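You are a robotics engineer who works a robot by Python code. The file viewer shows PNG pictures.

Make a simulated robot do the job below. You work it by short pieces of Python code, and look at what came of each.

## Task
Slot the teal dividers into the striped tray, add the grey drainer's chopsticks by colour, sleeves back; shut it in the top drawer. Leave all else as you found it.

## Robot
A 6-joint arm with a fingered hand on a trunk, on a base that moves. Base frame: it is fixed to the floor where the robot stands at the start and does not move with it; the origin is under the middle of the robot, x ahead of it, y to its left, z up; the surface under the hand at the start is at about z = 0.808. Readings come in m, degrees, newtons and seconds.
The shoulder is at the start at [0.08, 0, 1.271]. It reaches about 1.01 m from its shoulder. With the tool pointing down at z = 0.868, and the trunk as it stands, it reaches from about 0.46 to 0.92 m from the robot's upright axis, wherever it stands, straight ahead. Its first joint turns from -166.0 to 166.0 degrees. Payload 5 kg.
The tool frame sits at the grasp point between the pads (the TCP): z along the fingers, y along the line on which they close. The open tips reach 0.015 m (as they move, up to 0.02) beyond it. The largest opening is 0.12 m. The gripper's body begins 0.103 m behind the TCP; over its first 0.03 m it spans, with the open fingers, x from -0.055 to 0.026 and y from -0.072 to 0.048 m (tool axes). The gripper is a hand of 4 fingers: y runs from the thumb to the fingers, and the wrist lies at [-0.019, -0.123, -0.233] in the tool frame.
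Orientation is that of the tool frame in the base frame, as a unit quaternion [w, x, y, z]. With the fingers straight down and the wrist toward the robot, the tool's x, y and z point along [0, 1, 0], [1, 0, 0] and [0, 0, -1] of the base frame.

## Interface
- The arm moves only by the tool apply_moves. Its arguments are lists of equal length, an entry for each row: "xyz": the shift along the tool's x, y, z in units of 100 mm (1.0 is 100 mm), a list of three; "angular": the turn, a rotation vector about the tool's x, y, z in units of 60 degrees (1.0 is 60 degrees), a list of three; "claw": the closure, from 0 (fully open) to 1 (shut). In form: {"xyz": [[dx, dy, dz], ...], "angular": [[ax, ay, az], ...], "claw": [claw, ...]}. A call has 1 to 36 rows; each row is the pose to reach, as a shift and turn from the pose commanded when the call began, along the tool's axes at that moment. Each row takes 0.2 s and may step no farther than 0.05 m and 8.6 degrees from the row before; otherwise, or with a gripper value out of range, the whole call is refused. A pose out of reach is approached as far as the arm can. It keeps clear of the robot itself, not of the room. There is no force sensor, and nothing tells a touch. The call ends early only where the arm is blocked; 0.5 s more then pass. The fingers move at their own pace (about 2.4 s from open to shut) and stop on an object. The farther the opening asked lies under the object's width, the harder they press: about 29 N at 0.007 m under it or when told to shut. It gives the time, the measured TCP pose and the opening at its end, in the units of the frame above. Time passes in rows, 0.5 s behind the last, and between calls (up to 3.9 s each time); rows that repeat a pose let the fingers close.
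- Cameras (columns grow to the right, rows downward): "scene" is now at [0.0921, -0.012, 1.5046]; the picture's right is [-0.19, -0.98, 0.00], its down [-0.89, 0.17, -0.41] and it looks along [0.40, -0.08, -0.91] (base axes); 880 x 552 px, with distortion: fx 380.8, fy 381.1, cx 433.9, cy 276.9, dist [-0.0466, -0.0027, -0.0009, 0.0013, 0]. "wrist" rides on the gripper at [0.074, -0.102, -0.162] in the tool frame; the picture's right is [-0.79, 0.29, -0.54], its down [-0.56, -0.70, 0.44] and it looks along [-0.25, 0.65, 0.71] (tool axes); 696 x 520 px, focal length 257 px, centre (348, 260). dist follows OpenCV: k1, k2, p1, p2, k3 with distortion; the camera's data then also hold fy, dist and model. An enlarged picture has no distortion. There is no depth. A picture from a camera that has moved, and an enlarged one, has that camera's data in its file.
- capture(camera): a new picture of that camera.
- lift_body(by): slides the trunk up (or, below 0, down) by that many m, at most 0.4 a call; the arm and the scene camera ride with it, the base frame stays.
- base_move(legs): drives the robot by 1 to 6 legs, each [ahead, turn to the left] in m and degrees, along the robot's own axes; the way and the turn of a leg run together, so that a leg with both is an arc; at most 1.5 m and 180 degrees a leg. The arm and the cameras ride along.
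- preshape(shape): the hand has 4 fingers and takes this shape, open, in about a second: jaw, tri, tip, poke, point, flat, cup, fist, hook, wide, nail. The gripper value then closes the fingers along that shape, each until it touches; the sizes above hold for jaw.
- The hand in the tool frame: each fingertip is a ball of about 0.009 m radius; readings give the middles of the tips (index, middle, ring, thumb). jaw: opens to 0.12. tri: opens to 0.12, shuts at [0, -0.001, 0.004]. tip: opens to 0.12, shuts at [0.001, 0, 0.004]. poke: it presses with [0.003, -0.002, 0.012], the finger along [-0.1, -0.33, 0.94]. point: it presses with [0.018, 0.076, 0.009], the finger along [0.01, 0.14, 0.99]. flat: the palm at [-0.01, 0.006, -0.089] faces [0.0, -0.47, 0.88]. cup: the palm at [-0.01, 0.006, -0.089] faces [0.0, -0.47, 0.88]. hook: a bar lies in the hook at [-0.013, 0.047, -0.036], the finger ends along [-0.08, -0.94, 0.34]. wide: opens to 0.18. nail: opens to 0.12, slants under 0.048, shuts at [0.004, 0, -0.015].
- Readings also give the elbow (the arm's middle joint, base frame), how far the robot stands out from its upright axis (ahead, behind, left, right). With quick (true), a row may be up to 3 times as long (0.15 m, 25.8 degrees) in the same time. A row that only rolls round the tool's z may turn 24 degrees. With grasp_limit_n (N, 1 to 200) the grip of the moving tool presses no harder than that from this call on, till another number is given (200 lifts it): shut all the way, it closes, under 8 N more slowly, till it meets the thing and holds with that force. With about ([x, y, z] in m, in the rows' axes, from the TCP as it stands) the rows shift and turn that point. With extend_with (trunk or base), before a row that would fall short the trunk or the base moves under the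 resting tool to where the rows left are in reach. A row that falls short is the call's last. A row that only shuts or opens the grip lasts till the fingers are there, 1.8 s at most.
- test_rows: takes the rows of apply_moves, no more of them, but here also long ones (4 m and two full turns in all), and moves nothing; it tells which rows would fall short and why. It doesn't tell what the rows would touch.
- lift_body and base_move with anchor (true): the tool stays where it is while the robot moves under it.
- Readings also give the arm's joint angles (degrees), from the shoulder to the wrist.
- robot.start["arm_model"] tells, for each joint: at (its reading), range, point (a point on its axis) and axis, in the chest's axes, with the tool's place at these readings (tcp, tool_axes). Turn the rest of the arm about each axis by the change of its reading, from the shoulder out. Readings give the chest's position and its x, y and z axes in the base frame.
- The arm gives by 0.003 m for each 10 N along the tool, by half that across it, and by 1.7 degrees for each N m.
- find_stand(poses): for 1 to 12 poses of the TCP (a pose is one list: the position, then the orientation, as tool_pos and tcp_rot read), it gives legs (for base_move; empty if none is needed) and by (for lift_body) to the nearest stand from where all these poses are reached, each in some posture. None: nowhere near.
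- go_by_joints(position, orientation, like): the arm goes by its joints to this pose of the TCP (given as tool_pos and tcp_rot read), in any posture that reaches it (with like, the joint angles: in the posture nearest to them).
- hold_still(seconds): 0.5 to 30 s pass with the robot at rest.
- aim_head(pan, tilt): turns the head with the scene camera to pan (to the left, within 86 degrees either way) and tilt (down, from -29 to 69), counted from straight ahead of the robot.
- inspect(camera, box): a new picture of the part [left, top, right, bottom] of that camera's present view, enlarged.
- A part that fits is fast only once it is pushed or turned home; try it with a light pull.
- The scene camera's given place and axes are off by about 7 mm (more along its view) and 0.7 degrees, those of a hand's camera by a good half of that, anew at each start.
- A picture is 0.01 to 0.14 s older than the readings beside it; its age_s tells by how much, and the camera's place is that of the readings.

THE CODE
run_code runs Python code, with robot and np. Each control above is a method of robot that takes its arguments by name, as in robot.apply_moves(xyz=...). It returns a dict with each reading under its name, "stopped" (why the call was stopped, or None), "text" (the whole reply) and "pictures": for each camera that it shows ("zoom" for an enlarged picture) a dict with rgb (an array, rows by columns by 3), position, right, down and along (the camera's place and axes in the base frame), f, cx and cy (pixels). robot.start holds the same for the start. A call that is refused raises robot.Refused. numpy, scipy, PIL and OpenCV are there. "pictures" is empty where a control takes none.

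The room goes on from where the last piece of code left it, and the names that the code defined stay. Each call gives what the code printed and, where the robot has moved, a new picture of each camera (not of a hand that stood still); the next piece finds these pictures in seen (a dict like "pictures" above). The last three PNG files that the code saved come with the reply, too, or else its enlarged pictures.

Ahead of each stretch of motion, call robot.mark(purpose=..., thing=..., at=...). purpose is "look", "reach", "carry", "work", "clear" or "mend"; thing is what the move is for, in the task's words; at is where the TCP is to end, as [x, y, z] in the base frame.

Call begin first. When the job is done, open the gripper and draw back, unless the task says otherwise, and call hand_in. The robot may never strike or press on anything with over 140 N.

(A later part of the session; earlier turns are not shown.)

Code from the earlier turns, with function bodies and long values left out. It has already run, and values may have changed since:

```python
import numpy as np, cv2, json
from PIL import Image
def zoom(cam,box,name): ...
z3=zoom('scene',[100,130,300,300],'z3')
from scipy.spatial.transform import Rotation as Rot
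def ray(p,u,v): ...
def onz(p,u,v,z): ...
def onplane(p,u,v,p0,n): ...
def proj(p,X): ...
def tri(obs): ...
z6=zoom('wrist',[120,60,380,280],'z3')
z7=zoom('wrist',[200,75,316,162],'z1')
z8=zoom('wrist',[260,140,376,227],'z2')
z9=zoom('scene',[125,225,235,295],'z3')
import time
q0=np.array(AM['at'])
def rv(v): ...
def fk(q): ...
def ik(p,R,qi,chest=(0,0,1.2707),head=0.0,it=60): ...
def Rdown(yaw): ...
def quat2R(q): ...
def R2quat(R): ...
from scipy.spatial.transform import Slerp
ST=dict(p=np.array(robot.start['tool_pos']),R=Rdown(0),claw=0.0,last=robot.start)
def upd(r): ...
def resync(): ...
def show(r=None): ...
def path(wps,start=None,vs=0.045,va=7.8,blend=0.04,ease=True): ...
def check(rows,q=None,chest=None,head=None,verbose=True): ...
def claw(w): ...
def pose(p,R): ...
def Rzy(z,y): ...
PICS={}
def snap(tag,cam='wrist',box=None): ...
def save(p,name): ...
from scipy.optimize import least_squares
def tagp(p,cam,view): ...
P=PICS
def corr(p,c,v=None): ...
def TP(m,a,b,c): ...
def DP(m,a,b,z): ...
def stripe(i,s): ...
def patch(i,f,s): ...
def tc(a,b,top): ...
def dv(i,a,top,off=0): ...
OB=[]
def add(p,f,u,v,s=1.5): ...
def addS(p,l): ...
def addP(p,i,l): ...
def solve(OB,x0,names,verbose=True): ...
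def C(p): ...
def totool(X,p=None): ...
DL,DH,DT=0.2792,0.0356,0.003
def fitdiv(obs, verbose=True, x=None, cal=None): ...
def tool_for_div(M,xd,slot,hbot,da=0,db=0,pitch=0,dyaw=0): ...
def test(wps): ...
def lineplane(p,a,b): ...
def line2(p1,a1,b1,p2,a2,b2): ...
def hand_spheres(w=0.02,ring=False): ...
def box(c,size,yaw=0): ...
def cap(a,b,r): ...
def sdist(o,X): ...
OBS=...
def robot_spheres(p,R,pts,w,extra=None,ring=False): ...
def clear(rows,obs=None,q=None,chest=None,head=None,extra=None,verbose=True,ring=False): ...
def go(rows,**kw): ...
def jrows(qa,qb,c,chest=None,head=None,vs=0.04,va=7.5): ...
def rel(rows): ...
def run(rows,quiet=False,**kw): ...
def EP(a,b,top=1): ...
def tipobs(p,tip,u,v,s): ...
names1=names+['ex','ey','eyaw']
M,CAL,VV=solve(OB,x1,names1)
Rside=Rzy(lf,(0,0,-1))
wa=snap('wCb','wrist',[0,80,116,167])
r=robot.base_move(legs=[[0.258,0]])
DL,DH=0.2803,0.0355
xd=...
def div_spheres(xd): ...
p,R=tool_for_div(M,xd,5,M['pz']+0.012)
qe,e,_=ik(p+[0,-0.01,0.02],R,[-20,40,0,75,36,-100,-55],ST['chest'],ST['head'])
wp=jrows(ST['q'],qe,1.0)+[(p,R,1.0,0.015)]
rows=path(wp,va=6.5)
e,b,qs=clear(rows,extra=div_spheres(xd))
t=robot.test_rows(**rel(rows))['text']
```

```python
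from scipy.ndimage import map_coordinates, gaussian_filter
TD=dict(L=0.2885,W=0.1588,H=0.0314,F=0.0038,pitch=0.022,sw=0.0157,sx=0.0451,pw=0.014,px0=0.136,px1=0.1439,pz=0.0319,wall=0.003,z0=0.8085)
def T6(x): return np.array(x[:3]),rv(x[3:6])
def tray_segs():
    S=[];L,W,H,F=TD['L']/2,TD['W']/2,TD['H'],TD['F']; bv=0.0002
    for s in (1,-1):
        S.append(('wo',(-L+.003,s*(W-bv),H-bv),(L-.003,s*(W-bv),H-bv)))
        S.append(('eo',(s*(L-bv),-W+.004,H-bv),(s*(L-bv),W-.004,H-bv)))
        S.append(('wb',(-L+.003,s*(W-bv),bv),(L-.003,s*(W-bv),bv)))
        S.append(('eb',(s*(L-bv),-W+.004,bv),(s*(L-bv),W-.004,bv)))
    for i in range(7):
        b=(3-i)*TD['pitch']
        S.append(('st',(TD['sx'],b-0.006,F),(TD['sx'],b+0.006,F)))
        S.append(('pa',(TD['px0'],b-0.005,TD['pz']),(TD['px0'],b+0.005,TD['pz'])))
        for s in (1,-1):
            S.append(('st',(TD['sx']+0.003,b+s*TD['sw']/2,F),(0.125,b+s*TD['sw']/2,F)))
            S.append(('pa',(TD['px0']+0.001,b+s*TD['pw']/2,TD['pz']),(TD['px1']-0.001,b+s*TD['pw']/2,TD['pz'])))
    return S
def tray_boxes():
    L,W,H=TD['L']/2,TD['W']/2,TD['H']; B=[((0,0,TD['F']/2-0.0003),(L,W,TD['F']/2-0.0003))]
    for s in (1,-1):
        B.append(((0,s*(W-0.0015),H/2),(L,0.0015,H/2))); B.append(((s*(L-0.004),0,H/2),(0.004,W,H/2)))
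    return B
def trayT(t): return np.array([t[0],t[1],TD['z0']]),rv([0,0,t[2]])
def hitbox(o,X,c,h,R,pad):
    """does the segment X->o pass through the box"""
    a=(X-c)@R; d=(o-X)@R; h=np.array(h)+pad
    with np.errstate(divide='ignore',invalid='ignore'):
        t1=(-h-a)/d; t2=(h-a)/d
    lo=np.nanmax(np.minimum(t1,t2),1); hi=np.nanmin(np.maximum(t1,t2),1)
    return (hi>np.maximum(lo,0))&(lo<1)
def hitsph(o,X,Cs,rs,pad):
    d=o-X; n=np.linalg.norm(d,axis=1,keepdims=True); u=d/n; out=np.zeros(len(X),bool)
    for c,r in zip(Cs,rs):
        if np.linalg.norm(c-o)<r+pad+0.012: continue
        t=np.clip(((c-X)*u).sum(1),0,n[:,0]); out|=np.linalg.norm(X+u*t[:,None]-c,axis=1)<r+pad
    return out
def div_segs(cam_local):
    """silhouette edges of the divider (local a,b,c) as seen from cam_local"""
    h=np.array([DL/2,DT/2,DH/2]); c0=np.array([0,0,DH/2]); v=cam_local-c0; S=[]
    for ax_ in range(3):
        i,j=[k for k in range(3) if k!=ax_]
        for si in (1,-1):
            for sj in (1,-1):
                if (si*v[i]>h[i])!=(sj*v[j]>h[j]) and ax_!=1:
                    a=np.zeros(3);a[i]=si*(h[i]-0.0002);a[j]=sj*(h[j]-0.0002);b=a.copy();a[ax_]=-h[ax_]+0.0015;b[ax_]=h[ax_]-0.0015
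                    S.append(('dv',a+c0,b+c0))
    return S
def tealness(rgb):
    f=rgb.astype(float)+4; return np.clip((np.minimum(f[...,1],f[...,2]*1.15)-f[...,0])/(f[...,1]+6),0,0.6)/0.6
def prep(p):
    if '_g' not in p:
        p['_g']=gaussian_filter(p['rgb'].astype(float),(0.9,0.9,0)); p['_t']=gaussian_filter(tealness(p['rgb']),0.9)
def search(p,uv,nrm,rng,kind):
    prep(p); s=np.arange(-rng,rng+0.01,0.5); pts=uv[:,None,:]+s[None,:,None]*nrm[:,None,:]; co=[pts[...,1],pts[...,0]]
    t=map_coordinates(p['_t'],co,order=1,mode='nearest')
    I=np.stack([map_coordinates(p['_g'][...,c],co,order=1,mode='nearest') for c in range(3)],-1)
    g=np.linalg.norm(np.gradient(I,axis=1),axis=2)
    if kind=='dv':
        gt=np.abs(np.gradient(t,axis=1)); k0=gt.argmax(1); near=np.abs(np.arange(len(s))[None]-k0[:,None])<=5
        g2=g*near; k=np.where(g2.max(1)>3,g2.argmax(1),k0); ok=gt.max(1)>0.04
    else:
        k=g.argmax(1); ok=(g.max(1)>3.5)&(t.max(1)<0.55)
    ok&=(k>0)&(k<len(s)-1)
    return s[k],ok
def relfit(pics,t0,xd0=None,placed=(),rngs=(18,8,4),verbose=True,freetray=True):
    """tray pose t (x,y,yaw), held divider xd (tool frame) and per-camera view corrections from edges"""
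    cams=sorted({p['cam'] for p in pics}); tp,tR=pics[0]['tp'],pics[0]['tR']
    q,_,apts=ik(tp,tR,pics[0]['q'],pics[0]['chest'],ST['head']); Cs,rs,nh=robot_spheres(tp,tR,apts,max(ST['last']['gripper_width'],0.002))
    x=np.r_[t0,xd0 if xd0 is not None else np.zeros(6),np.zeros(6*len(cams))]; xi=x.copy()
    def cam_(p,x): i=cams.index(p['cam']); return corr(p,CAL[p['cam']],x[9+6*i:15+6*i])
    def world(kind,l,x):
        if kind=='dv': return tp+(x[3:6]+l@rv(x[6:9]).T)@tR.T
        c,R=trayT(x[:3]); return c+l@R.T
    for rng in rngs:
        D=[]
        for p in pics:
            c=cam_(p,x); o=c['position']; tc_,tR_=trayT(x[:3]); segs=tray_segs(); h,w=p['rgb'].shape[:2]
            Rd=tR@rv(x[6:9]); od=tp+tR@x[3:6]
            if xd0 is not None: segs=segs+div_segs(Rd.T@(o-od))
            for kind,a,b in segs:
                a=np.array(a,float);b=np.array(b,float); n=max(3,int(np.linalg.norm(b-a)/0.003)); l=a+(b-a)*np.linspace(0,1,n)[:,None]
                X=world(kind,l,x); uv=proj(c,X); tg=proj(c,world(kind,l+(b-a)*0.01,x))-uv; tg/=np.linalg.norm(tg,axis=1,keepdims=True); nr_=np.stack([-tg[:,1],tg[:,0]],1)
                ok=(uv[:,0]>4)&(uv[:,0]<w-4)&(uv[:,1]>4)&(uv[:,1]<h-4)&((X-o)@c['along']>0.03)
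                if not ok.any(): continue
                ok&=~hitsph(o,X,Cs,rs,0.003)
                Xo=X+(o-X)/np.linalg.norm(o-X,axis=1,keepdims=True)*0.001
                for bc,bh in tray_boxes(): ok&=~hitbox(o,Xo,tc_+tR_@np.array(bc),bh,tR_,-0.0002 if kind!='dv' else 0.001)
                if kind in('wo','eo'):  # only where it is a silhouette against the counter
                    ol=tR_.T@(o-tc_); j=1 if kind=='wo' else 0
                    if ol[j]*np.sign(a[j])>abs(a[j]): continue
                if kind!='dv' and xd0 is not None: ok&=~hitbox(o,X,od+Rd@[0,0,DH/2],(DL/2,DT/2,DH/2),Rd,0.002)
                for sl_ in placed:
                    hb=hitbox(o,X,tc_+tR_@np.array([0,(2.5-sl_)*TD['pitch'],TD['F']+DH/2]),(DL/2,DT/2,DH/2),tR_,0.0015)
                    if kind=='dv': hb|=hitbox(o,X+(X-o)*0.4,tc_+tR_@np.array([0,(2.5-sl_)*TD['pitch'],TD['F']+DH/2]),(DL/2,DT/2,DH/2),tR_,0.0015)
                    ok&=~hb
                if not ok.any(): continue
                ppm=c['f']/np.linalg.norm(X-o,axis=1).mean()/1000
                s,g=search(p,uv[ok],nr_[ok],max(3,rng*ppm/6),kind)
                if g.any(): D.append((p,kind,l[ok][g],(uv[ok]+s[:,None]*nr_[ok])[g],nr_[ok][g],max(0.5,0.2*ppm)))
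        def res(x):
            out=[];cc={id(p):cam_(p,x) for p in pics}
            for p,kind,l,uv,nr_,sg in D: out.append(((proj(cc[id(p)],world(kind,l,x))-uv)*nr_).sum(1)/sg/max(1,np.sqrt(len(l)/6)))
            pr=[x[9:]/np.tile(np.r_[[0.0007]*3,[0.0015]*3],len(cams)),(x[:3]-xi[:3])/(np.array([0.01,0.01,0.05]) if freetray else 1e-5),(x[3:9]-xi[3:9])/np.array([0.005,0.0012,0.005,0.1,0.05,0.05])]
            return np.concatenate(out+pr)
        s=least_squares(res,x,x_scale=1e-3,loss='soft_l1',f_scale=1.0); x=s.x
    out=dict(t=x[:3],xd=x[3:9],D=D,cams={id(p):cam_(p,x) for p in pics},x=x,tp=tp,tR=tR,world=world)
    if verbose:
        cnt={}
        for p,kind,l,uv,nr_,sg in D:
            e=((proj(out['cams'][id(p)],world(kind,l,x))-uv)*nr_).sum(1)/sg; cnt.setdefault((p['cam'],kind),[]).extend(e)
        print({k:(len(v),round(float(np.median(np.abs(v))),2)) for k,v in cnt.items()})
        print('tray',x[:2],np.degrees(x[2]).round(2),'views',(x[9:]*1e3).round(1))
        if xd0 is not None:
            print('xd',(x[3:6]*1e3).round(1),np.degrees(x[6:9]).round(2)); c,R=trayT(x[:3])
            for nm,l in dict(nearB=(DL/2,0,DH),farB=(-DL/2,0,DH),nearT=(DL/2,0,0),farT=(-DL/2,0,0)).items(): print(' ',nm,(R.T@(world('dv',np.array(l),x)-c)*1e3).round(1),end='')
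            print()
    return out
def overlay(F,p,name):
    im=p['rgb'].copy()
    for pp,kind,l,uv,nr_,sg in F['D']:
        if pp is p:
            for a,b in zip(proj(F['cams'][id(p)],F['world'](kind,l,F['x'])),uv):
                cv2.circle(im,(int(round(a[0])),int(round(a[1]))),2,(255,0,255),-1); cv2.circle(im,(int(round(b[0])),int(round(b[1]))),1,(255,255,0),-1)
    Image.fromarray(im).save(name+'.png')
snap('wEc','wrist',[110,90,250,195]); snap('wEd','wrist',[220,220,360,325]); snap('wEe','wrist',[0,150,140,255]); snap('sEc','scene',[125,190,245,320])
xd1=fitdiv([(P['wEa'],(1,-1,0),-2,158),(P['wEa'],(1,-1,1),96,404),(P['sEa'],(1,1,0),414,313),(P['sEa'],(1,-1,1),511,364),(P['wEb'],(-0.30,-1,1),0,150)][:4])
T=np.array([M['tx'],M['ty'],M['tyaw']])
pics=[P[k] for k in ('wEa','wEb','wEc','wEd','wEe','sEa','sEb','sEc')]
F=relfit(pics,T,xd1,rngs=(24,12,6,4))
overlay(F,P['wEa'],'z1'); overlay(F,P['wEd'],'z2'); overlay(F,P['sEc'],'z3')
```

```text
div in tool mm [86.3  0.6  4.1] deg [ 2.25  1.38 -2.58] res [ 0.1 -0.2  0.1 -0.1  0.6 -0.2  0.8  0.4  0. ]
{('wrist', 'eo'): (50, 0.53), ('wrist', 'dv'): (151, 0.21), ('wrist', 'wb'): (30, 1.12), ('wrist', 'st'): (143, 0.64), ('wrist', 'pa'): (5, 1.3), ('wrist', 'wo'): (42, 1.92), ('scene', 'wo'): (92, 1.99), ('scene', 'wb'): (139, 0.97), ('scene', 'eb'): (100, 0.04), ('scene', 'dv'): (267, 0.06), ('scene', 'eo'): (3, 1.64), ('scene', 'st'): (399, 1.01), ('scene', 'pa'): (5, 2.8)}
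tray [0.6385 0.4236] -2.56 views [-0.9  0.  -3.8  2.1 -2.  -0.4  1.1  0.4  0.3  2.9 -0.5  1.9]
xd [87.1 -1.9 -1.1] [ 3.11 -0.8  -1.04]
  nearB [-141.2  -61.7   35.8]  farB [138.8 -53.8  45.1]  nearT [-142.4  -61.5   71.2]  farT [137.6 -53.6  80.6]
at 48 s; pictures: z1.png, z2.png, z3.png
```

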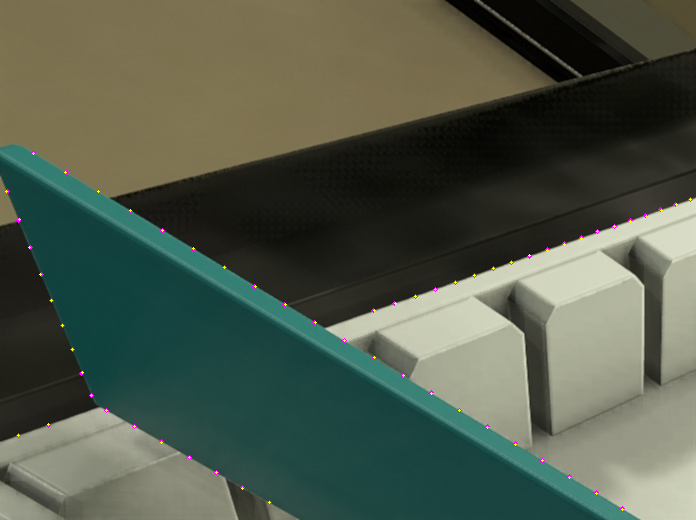

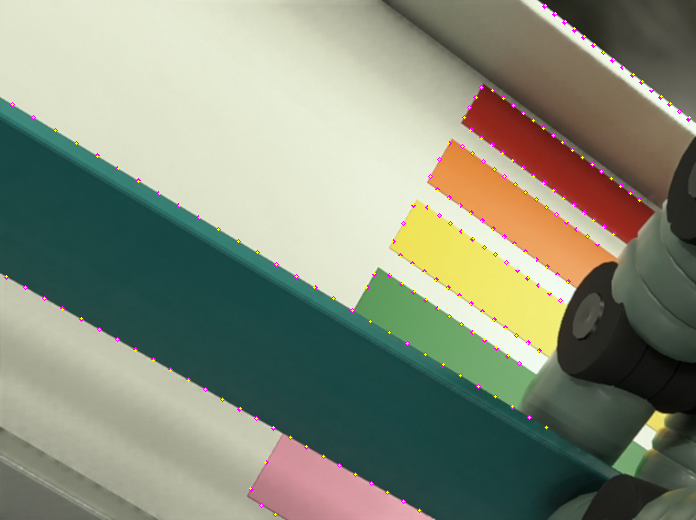

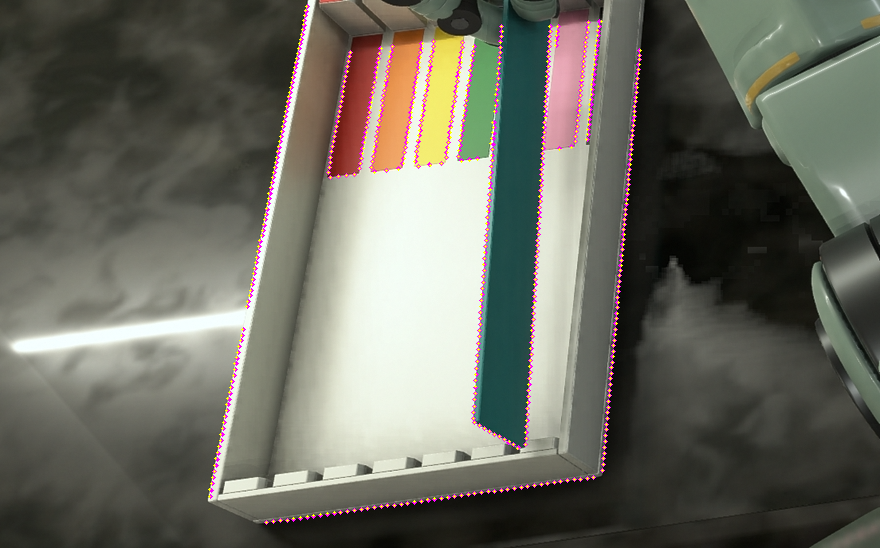

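```python
for k,p in PICS.items(): p['view']=k[:2]
for p in (z3,z9,z6,z7,z8): p.update(tp=np.array(robot.start['tool_pos']),tR=quat2R(robot.start['tcp_rot']),q=q0.copy(),chest=np.array([0,0,1.2707]))
def setTD(m): TD.update(L=m['tL'],W=m['tW'],H=m['tH'],F=m['tF'],pitch=m['pitch'],sw=m['sw'],sx=m['sx'],pw=m['pw'],px0=m['px0'],px1=m['px1'],pz=m['pz'],z0=m['z0'])
def collect(p,c,t,rng,wid,divbox=None):
    q,_,apts=ik(p['tp'],p['tR'],p['q'],p['chest'],0); Cs,rs,nh=robot_spheres(p['tp'],p['tR'],apts,wid)
    o=c['position']; tc_,tR_=trayT(t); h,w=p['rgb'].shape[:2]; out=[]
    for si,(kind,a,b) in enumerate(tray_segs()):
        a=np.array(a,float);b=np.array(b,float); n=max(3,int(np.linalg.norm(b-a)/0.004)); fr=np.linspace(0,1,n); l=a+(b-a)*fr[:,None]
        X=tc_+l@tR_.T; uv=proj(c,X); tg=proj(c,tc_+(l+(b-a)*0.01)@tR_.T)-uv; tg/=np.linalg.norm(tg,axis=1,keepdims=True); nr_=np.stack([-tg[:,1],tg[:,0]],1)
        ok=(uv[:,0]>4)&(uv[:,0]<w-4)&(uv[:,1]>4)&(uv[:,1]<h-4)&((X-o)@c['along']>0.03)
        if not ok.any(): continue
        ok&=~hitsph(o,X,Cs,rs,0.003); Xo=X+(o-X)/np.linalg.norm(o-X,axis=1,keepdims=True)*0.001
        for bc,bh in tray_boxes(): ok&=~hitbox(o,Xo,tc_+tR_@np.array(bc),bh,tR_,-0.0002)
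        if kind in('wo','eo'):
            ol=tR_.T@(o-tc_); j=1 if kind=='wo' else 0
            if ol[j]*np.sign(a[j])>abs(a[j]): continue
        if divbox: ok&=~hitbox(o,X,divbox[0],(DL/2,DT/2,DH/2),divbox[1],0.002)
        if not ok.any(): continue
        ppm=c['f']/np.linalg.norm(X-o,axis=1).mean()/1000
        s,g=search(p,uv[ok],nr_[ok],max(3,rng*ppm/6),kind)
        if g.any(): out.append((p,si,kind,fr[ok][g],(uv[ok]+s[:,None]*nr_[ok])[g],nr_[ok][g],max(0.5,0.15*ppm)))
    return out
EPICS=[z3,z9,z6,z7,z8]+[P[k] for k in ('w1a','s2a','s2b','w2d','w2e','w5a','w5b','w5d','s5a','wEa','wEb','wEc','wEd','wEe','sEa','sEb','sEc')]
xdE=F['xd']; dbE=(P['wEa']['tp']+P['wEa']['tR']@(xdE[:3]+rv(xdE[3:])@[0,0,DH/2]),P['wEa']['tR']@rv(xdE[3:]))
views=sorted({o[0]['view'] for o in OB}|{p['view'] for p in EPICS}); names2=names1+['bw','bs']; n=len(names2)
mm=dict(M,bw=0.,bs=0.)
x=np.r_[[mm[k] for k in names2],CAL['wrist'],CAL['scene'],np.concatenate([VV.get(v,np.zeros(6)) for v in views])]
def unpack(x):
    m=dict(zip(names2,x[:n])); return m,{'wrist':x[n:n+6],'scene':x[n+6:n+12]},{v:x[n+12+6*i:n+18+6*i] for i,v in enumerate(views)}
t_=time.time()
for rng in (12,5):
    m,c,V=unpack(x); setTD(m); D=[]
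    for p in EPICS:
        cc=corr(p,c[p['cam']],V[p['view']]) if not(p['view'][1]=='E' and rng==12) else F['cams'][id(p)]
        D+=collect(p,cc,(m['tx'],m['ty'],m['tyaw']) if not(p['view'][1]=='E' and rng==12) else F['t'],rng,0.12 if p['view'][1] in '01' else 0.01,dbE if p['view'][1]=='E' else None)
    # side of the brighter surface, for a bloom term
    D2=[]
    for p,si,kind,fr,uv,nr_,sg in D:
        g=p['_g'].mean(2); b=np.sign(np.median(map_coordinates(g,(uv+3*nr_)[:,::-1].T,order=1,mode='nearest')-map_coordinates(g,(uv-3*nr_)[:,::-1].T,order=1,mode='nearest'))); D2.append(b)
    byp={}
    for d,b in zip(D,D2): byp.setdefault(id(d[0]),[]).append(d+(b,))
    PK=[]
    for L_ in byp.values():
        PK.append((L_[0][0],np.concatenate([[d[1]]*len(d[3]) for d in L_]),np.concatenate([d[3] for d in L_]),np.vstack([d[4] for d in L_]),np.vstack([d[5] for d in L_]),np.concatenate([[d[6]*max(1,np.sqrt(len(d[3])/5))]*len(d[3]) for d in L_]),np.concatenate([[d[7]]*len(d[3]) for d in L_])))
    obp={}
    for o in OB: obp.setdefault(id(o[0]),[]).append(o)
    def res(x):
        m,c,V=unpack(x); setTD(m); S=tray_segs(); A=np.array([s[1] for s in S]);B=np.array([s[2] for s in S]); tc_,tR_=trayT((m['tx'],m['ty'],m['tyaw'])); out=[]
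        for p,si,fr,uv,nr_,sg,b in PK:
            l=A[si]+(B[si]-A[si])*fr[:,None]; out.append((((proj(corr(p,c[p['cam']],V[p['view']]),tc_+l@tR_.T)-uv)*nr_).sum(1)-b*1e3*m['bw' if p['cam']=='wrist' else 'bs'])/sg)
        for L_ in obp.values():
            p=L_[0][0]; out.append(((proj(corr(p,c[p['cam']],V[p['view']]),np.array([o[1](m) for o in L_]))-np.array([o[2:4] for o in L_]))/np.array([o[4] for o in L_])[:,None]/1.3).ravel())
        out+=[c['wrist']/np.r_[[0.003]*3,[0.006]*3],c['scene']/np.r_[[0.006]*3,[0.01]*3]]+[V[v]/np.r_[[0.0006]*3,[0.0013]*3] for v in views]+[[(m['z0']-0.808)/0.001,m['bw']/0.001,m['bs']/0.001]]
        return np.concatenate(out)
    s=least_squares(res,x,x_scale=1e-3,loss='soft_l1',f_scale=2,max_nfev=12); x=s.x
M,CAL,VV=unpack(x); setTD(M)
print(time.time()-t_,{k:round(float(v),5) for k,v in M.items()}); print(CAL)
for v in views: print(v,(VV[v]*1e3).round(1))
print('median res',np.median(np.abs(s.fun)))
```

```text
28.718801736831665 {'tx': 0.63851, 'ty': 0.42316, 'tyaw': -0.04336, 'z0': 0.80892, 'tL': 0.28918, 'tW': 0.15927, 'tH': 0.03167, 'tF': 0.00391, 'pitch': 0.02193, 'sw': 0.01627, 'sx': 0.04461, 'pw': 0.01422, 'px0': 0.13546, 'px1': 0.14385, 'pz': 0.03187, 'dx': 0.7963, 'dy': -0.01165, 'dyaw': -0.04839, 'dL': 0.28058, 'dtop': 0.85089, 'dbot': 0.81548, 'dp': 0.02593, 'ex': 0.46215, 'ey': 0.17093, 'eyaw': -0.01237, 'bw': 0.00057, 'bs': 0.00021}
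{'wrist': array([-0.0007, -0.002 ,  0.005 ,  0.0086,  0.0083,  0.0002]), 'scene': array([ 0.001 , -0.004 ,  0.0033,  0.0026, -0.0016, -0.    ])}
s0 [-0.1 -0.2  0.3 -0.1 -0.2 -0. ]
s2 [ 0.  -0.3 -0.   0.4  0.1 -0.1]
s3 [-0.  -0.  -0.  -0.2  0.  -0.1]
s5 [ 0.3  0.2 -0.1 -0.   0.   0.2]
sA [-0.1  0.  -0.   0.1  0.3 -0. ]
sE [-0.1  0.3 -0.1 -0.2 -0.3  0.1]
w0 [ 0.   0.5 -0.8 -1.4  1.2  0.6]
w1 [-0.1  0.2  0.3  0.1 -0.2  0.5]
w2 [-0.9  0.2  0.1  1.6 -0.6 -1.4]
w3 [-0.2  0.7 -0.2  0.3  0.3  0.6]
w4 [ 1.   0.2 -0.8 -0.1 -0.3 -0.7]
w5 [-0.8 -0.2  0.6  0.8  1.1  0.2]
w6 [ 0.2 -0.   0.1  0.  -0.2 -0.1]
w8 [-0.1  0.3  0.3  0.3  0.3 -0.2]
w9 [ 0.3 -0.9 -0.1 -0.8  0.  -1.1]
wA [-0.2  0.5  0.6  0.8 -0.3  0.5]
wE [1.1 0.4 1.2 0.4 0.9 1.1]
median res 0.2365598167238005
at 48 s; pictures: none, as the robot has not moved
```

```python
DL,DH=0.2808,0.0357
T=np.array([M['tx'],M['ty'],M['tyaw']])
F=relfit(pics,T,F['xd'],rngs=(12,6,4))
print('slot 5 at b=',-2.5*TD['pitch']*1e3)
```

```text
{('wrist', 'eo'): (51, 0.01), ('wrist', 'dv'): (140, 0.16), ('wrist', 'wb'): (29, 0.16), ('wrist', 'st'): (145, 0.56), ('wrist', 'pa'): (5, 0.9), ('wrist', 'wo'): (41, 0.03), ('scene', 'wo'): (90, 0.05), ('scene', 'wb'): (137, 0.06), ('scene', 'eb'): (100, 0.07), ('scene', 'dv'): (265, 0.08), ('scene', 'eo'): (2, 0.99), ('scene', 'st'): (394, 0.02), ('scene', 'pa'): (6, 0.15)}
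tray [0.6381 0.4226] -2.51 views [-0.3 -0.  -0.2 -0.2 -0.  -0.1  0.3  0.1  1.1  0.   0.2  0.5]
xd [86.8 -2.2 -0.7] [ 3.21 -0.91 -1.07]
  nearB [-140.7  -61.1   34.5]  farB [139.8 -53.3  44.4]  nearT [-142.   -60.7   70.1]  farT [138.5 -52.9  80.1]
slot 5 at b= -54.81459118240133
at 48 s; pictures: none, as the robot has not moved
```

```python
def divpose(F,slot,hbot,da=0,db=0,pitch=0):
    """commanded tool pose that brings the held divider to the given place, from the relative fit F (made at the present pose)"""
    m=dict(M,tx=F['t'][0],ty=F['t'][1],tyaw=F['t'][2]); p,R=tool_for_div(m,F['xd'],slot,hbot,da,db,pitch)
    return F['cp']+(p-F['tp']),R@F['tR'].T@F['cR']
def stamp(F): F['cp']=ST['p'].copy(); F['cR']=ST['R'].copy(); return F
stamp(F)
robot.mark(purpose='work',thing='teal divider',at=[0.724,0.366,0.85])
a=divpose(F,5,0.0405,da=0.0005,pitch=-1.7); b=divpose(F,5,0.0315,da=0.0005,pitch=-1.7)
rows=[((ST['p']+a[0])/2,Slerp([0,1],Rot.from_matrix([ST['R'],a[1]]))(0.5).as_matrix(),1.0),(a[0],a[1],1.0)]+[(a[0]+(b[0]-a[0])*s,b[1],1.0) for s in (0.15,0.45,0.75,1)]
run(rows); print(ST['last']['fingertips'])
def shots(v,wboxes,sboxes):
    return [snap('w%s%d'%(v,i),'wrist',b) for i,b in enumerate(wboxes)]+[snap('s%s%d'%(v,i),'scene',b) for i,b in enumerate(sboxes)]
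pics=shots('F',[[0,80,140,185],[300,290,440,395],[110,90,250,195],[220,200,360,305],[0,150,140,255]],[[150,250,240,320],[170,160,250,220],[125,190,245,320]])
F=stamp(relfit(pics,F['t'],F['xd'],rngs=(24,12,6,4)))
save(pics[0],'z1'); save(pics[5],'z2'); save(pics[1],'z3')
```

```text
t 49.4 pos [0.7234, 0.3658, 0.8776] dpos mm [-1.3  1.   0.9] drot [-0.04  0.08  0.28] w 0.0 q [-21.1, 43.3, 0.0, 70.5, 36.0, -93.0, -57.1] chest [0.0605, 0.0, 1.2711] stop None
[[0.0119, 0.0065, 0.0052], [-0.0104, 0.0094, 0.0047], [-0.0324, -0.0048, -0.0785], [0.0001, -0.0094, 0.004]]
{('wrist', 'eo'): (47, 0.03), ('wrist', 'dv'): (139, 0.22), ('wrist', 'wb'): (29, 0.09), ('wrist', 'st'): (145, 0.58), ('wrist', 'pa'): (4, 1.39), ('wrist', 'wo'): (52, 0.06), ('scene', 'wo'): (90, 0.02), ('scene', 'wb'): (145, 0.03), ('scene', 'eb'): (100, 0.02), ('scene', 'dv'): (267, 0.58), ('scene', 'eo'): (5, 0.17), ('scene', 'st'): (394, 0.0), ('scene', 'pa'): (4, 0.1)}
tray [0.6387 0.423 ] -2.45 views [ 0.2  0.2 -0.6 -0.2 -0.8  0.6 -0.1  0.1 -0.5 -0.6 -1.  -0.4]
xd [87.4 -3.4 -1.9] [ 2.8  -0.75 -0.94]
  nearB [-139.8  -55.8   30. ]  farB [140.9 -55.1  37.3]  nearT [-140.7  -56.2   65.7]  farT [140.  -55.5  73. ]
at 49 s; pictures: scene, wrist, z1.png, z2.png, z3.png
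```

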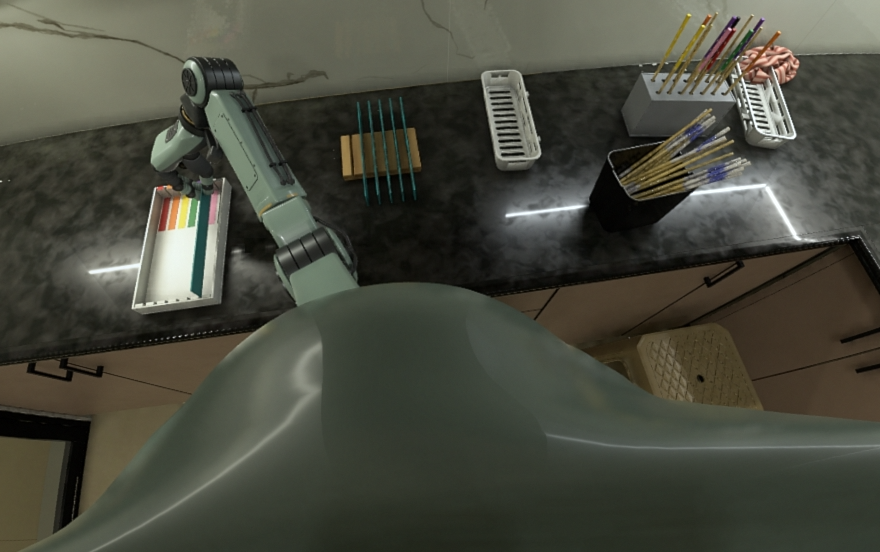

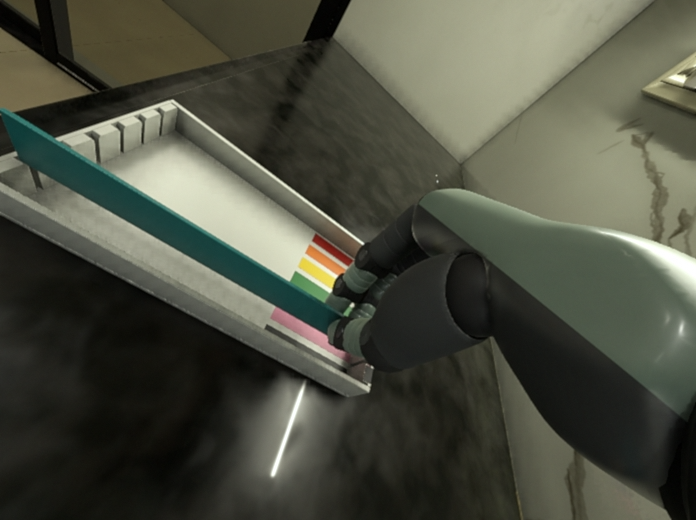

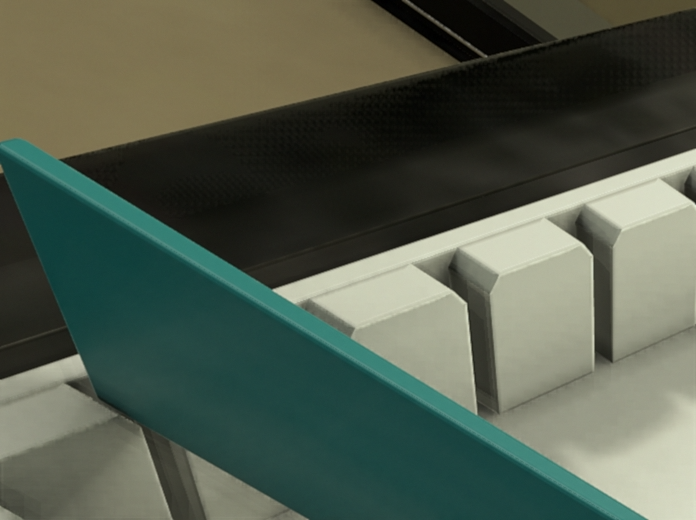

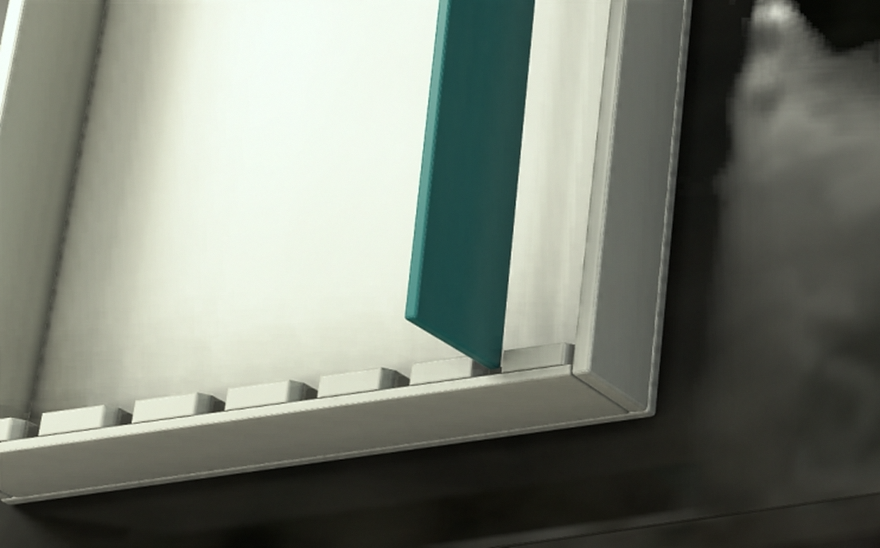

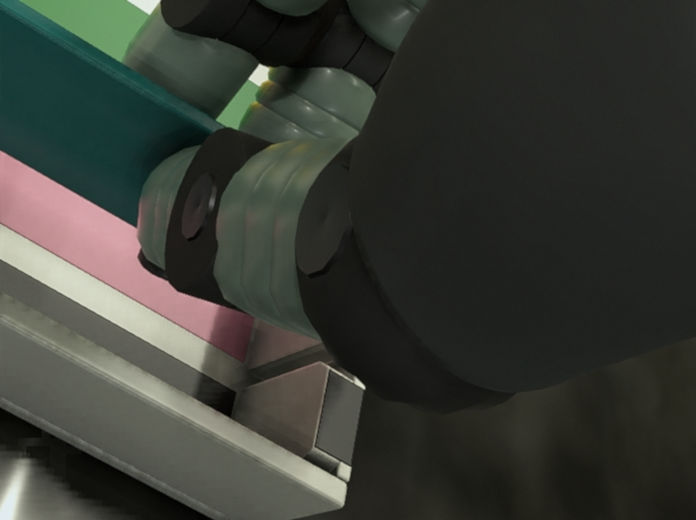

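```python
rows=[]
for h,pi in [(0.031,-1.4),(0.028,-1.3),(0.025,-1.1),(0.021,-0.8),(0.017,-0.4),(0.014,0)]:
    rows.append(divpose(F,5,h,pitch=pi)+(1.0,))
run(rows); print(ST['last']['fingertips'])
pics=shots('G',[[0,80,140,185],[300,290,440,395],[110,70,250,175],[220,190,360,295],[0,150,140,255]],[[150,250,240,320],[170,160,250,220],[125,190,245,320]])
F=stamp(relfit(pics,F['t'],F['xd'],rngs=(24,12,6,4)))
save(pics[0],'z1'); save(pics[5],'z2'); save(pics[6],'z3')
```

```text
t 50.9 pos [0.7241, 0.3657, 0.8553] dpos mm [-1.   0.2  0.5] drot [ 0.01 -0.15  0.33] w 0.0 q [-21.2, 43.4, 0.0, 66.6, 35.8, -91.2, -58.4] chest [0.0606, 0.0001, 1.2711] stop None
[[0.0119, 0.0065, 0.0052], [-0.0104, 0.0094, 0.0047], [-0.0324, -0.0048, -0.0785], [0.0001, -0.0094, 0.004]]
{('wrist', 'eo'): (47, 0.07), ('wrist', 'dv'): (118, 0.2), ('wrist', 'wb'): (39, 0.17), ('wrist', 'st'): (137, 0.51), ('wrist', 'wo'): (43, 0.08), ('scene', 'wo'): (90, 0.06), ('scene', 'wb'): (145, 0.06), ('scene', 'eb'): (100, 0.05), ('scene', 'dv'): (250, 0.17), ('scene', 'eo'): (6, 0.38), ('scene', 'st'): (373, 0.01), ('scene', 'pa'): (9, 0.79)}
tray [0.6396 0.4228] -2.5 views [ 0.5  0.5 -0.4 -0.6 -0.9 -0.3 -0.5 -1.1 -0.1 -0.8 -2.   0.9]
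xd [87.  -2.8 -1.2] [ 2.24 -1.   -0.97]
  nearB [-140.1  -54.9   11.4]  farB [140.7 -54.2  13.8]  nearT [-140.4  -55.2   47.1]  farT [140.4 -54.6  49.5]
at 51 s; pictures: scene, wrist, z1.png, z2.png, z3.png
```

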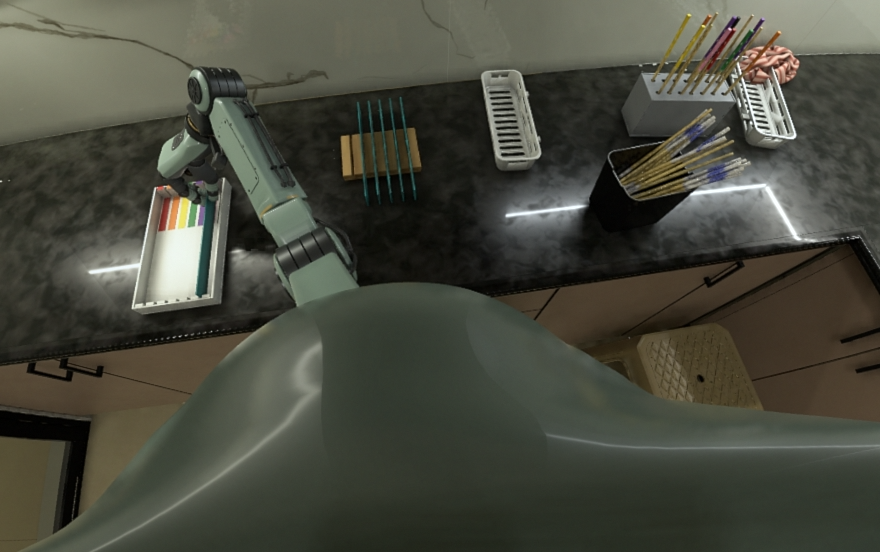

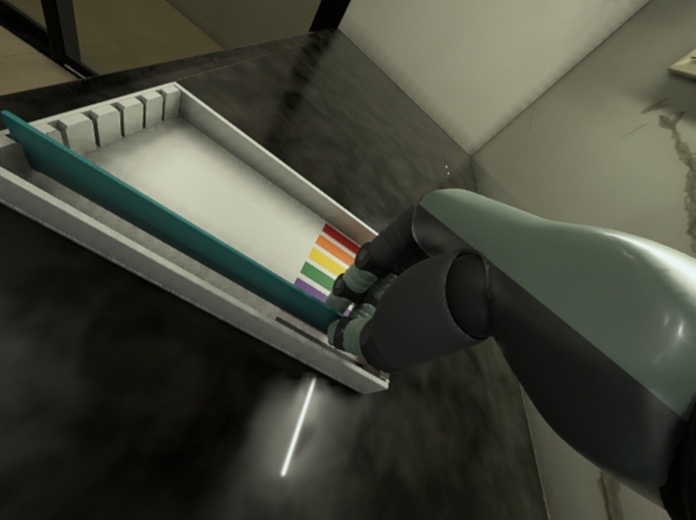

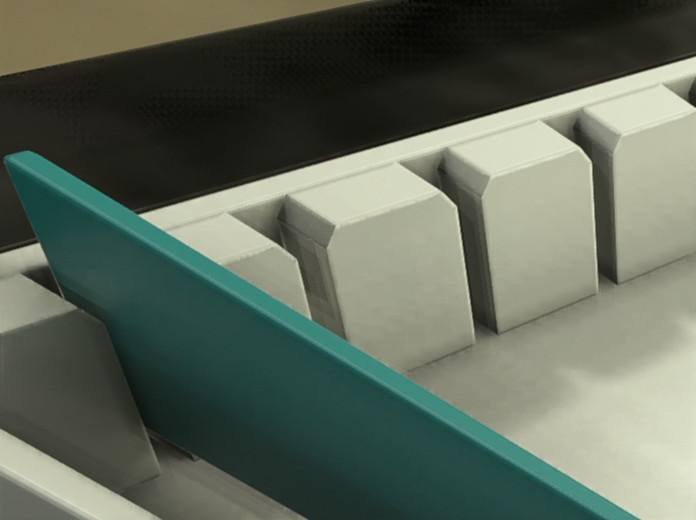

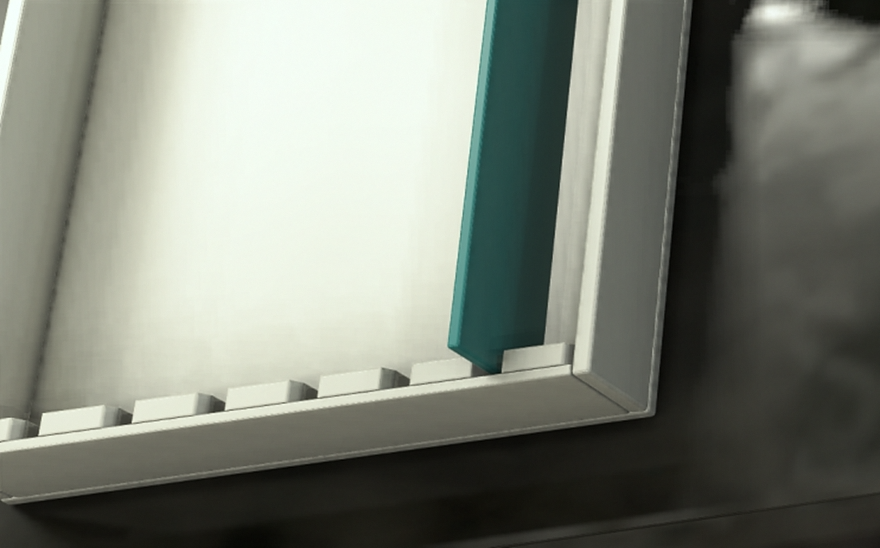

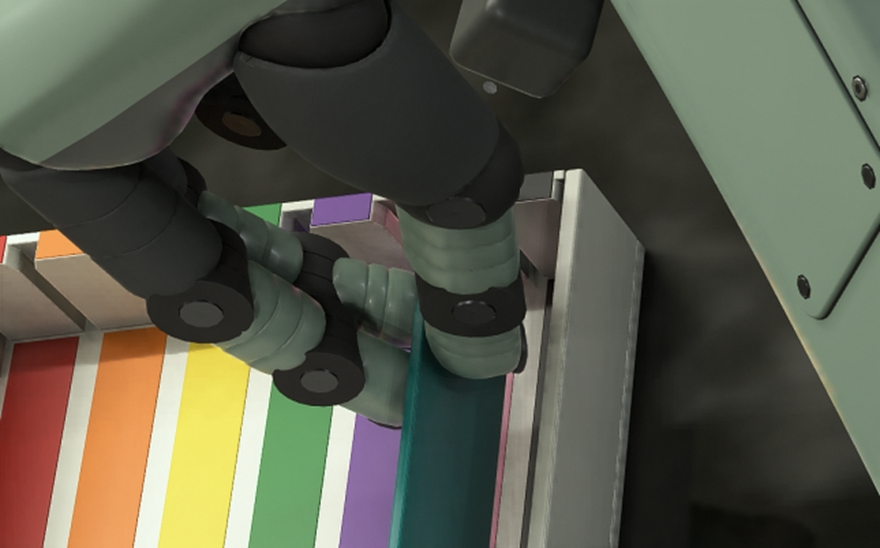

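```python
rows=[divpose(F,5,h)+(1.0,) for h in (0.010,0.007,0.0045,0.0025)]
run(rows); print(ST['last']['fingertips'])
pics=shots('H',[[0,80,140,185],[300,290,440,395],[110,60,250,165],[220,190,360,295],[0,150,140,255]],[[150,250,240,320],[170,160,250,220],[125,190,245,320]])
F=stamp(relfit(pics,F['t'],F['xd'],rngs=(24,12,6,4)))
save(pics[0],'z1'); save(pics[5],'z2')
```

```text
t 52.2 pos [0.7216, 0.3653, 0.8442] dpos mm [-3.5 -0.1  0.2] drot [-0.08 -0.3   0.25] w 0.0 q [-21.4, 43.3, 0.0, 65.3, 35.2, -90.3, -58.6] chest [0.0604, 0.0001, 1.2711] stop None
[[0.0118, 0.0065, 0.0047], [-0.0104, 0.0094, 0.0047], [-0.0324, -0.0048, -0.0785], [0.0002, -0.0106, 0.0029]]
{('wrist', 'eo'): (46, 0.07), ('wrist', 'dv'): (114, 0.22), ('wrist', 'wb'): (42, 0.26), ('wrist', 'wo'): (34, 0.06), ('wrist', 'st'): (112, 0.38), ('scene', 'wo'): (91, 0.02), ('scene', 'wb'): (141, 0.05), ('scene', 'eb'): (100, 0.01), ('scene', 'dv'): (245, 0.1), ('scene', 'eo'): (8, 0.02), ('scene', 'st'): (307, 0.02), ('scene', 'pa'): (13, 0.81)}
tray [0.6392 0.4224] -2.54 views [ 0.2  0.1 -0.6 -0.4 -1.1  0.1 -0.2 -0.1 -0.6  0.3  0.4 -0.1]
xd [85.  -2.8 -2.6] [ 2.15 -0.72 -1.07]
  nearB [-140.6  -54.9    3.7]  farB [140.2 -54.6   3.1]  nearT [-140.5  -54.9   39.4]  farT [140.3 -54.6  38.8]
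at 52 s; pictures: scene, wrist, z1.png, z2.png
```

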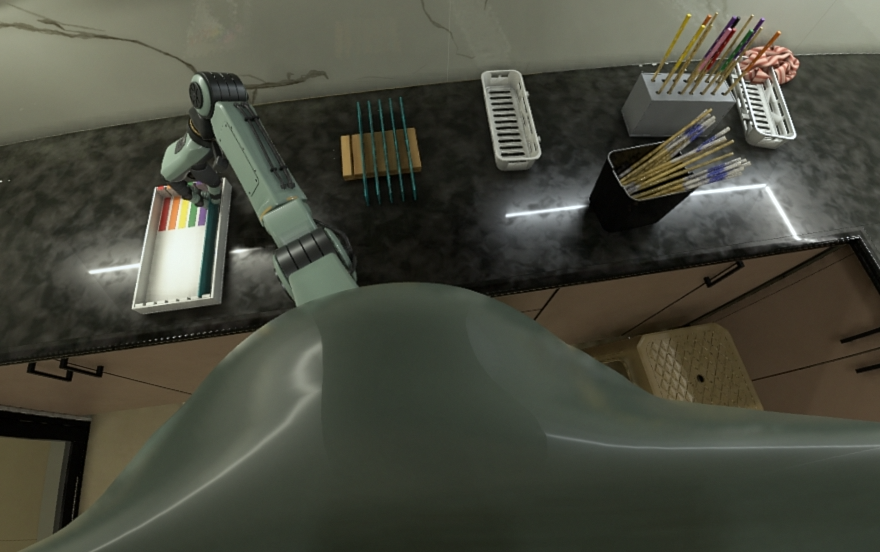

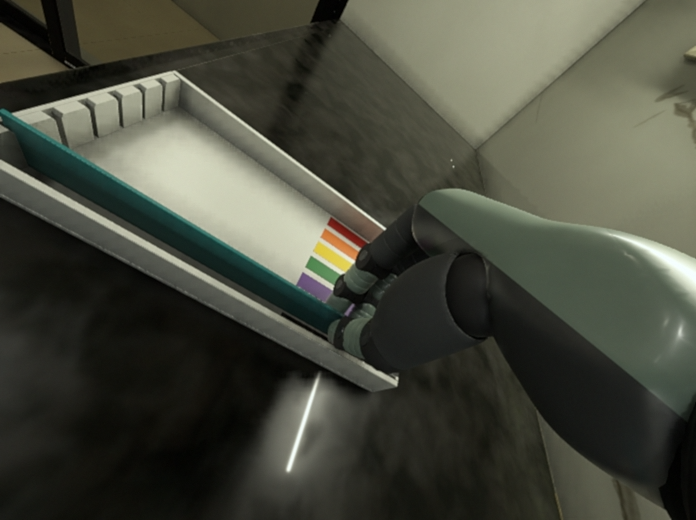

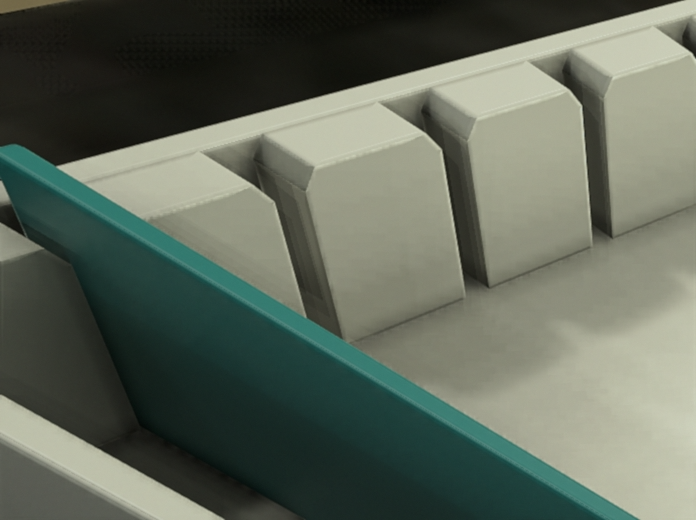

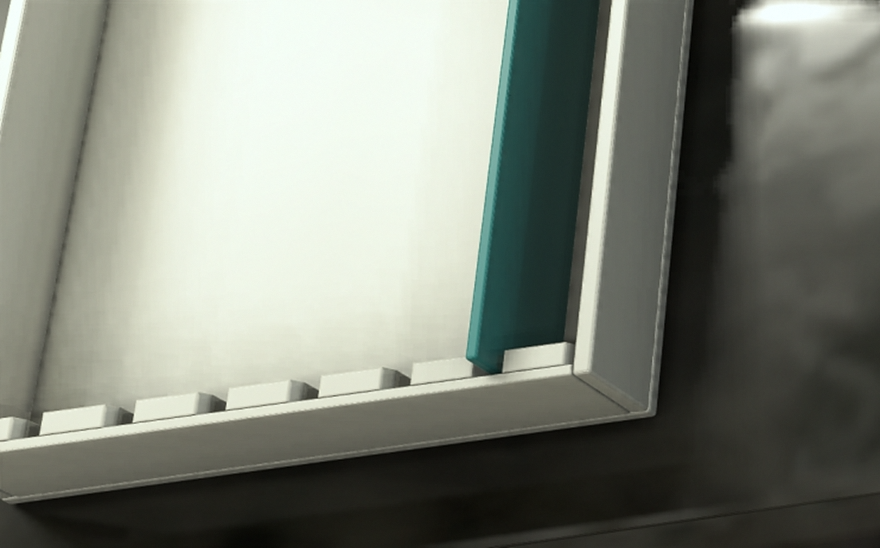

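```python
ph=ST['p'].copy(); Rh=ST['R'].copy()
run([(ph+[0,0,dz],Rh,1.0) for dz in (-0.001,-0.002,-0.002,0.001,0.004)]); print(ST['last']['fingertips'])
pics=shots('I',[[0,80,140,185],[300,290,440,395],[110,60,250,165],[220,190,360,295],[0,150,140,255]],[[150,250,240,320],[170,160,250,220],[125,190,245,320]])
F=stamp(relfit(pics,F['t'],F['xd'],rngs=(24,12,6,4)))
save(pics[0],'z1'); save(pics[6],'z2')
```

```text
t 53.5 pos [0.7241, 0.3655, 0.8485] dpos mm [-1.   0.1  0.5] drot [-0.08 -0.3   0.25] w 0.0 q [-21.4, 43.5, 0.0, 65.6, 35.1, -90.7, -58.3] chest [0.0603, 0.0, 1.2711] stop None
[[0.0118, 0.0065, 0.0047], [-0.0104, 0.0094, 0.0047], [-0.0324, -0.0048, -0.0785], [0.0002, -0.0106, 0.0029]]
{('wrist', 'eo'): (47, 0.08), ('wrist', 'dv'): (112, 0.22), ('wrist', 'wb'): (40, 0.21), ('wrist', 'st'): (125, 0.48), ('wrist', 'wo'): (37, 0.13), ('scene', 'wo'): (91, 0.03), ('scene', 'wb'): (140, 0.02), ('scene', 'eb'): (100, 0.02), ('scene', 'dv'): (241, 0.07), ('scene', 'eo'): (7, 0.02), ('scene', 'st'): (333, 0.03), ('scene', 'pa'): (10, 1.09)}
tray [0.639  0.4222] -2.59 views [ 0.1  0.3 -0.4 -0.4 -0.6 -0.5 -0.  -0.3 -0.6 -0.6 -0.6  1.4]
xd [87.5 -2.7 -0.7] [ 2.92 -1.24 -1.13]
  nearB [-140.1  -55.     4.8]  farB [140.7 -54.2   6.7]  nearT [-140.3  -54.5   40.5]  farT [140.5 -53.7  42.4]
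at 54 s; pictures: scene, wrist, z1.png, z2.png
```

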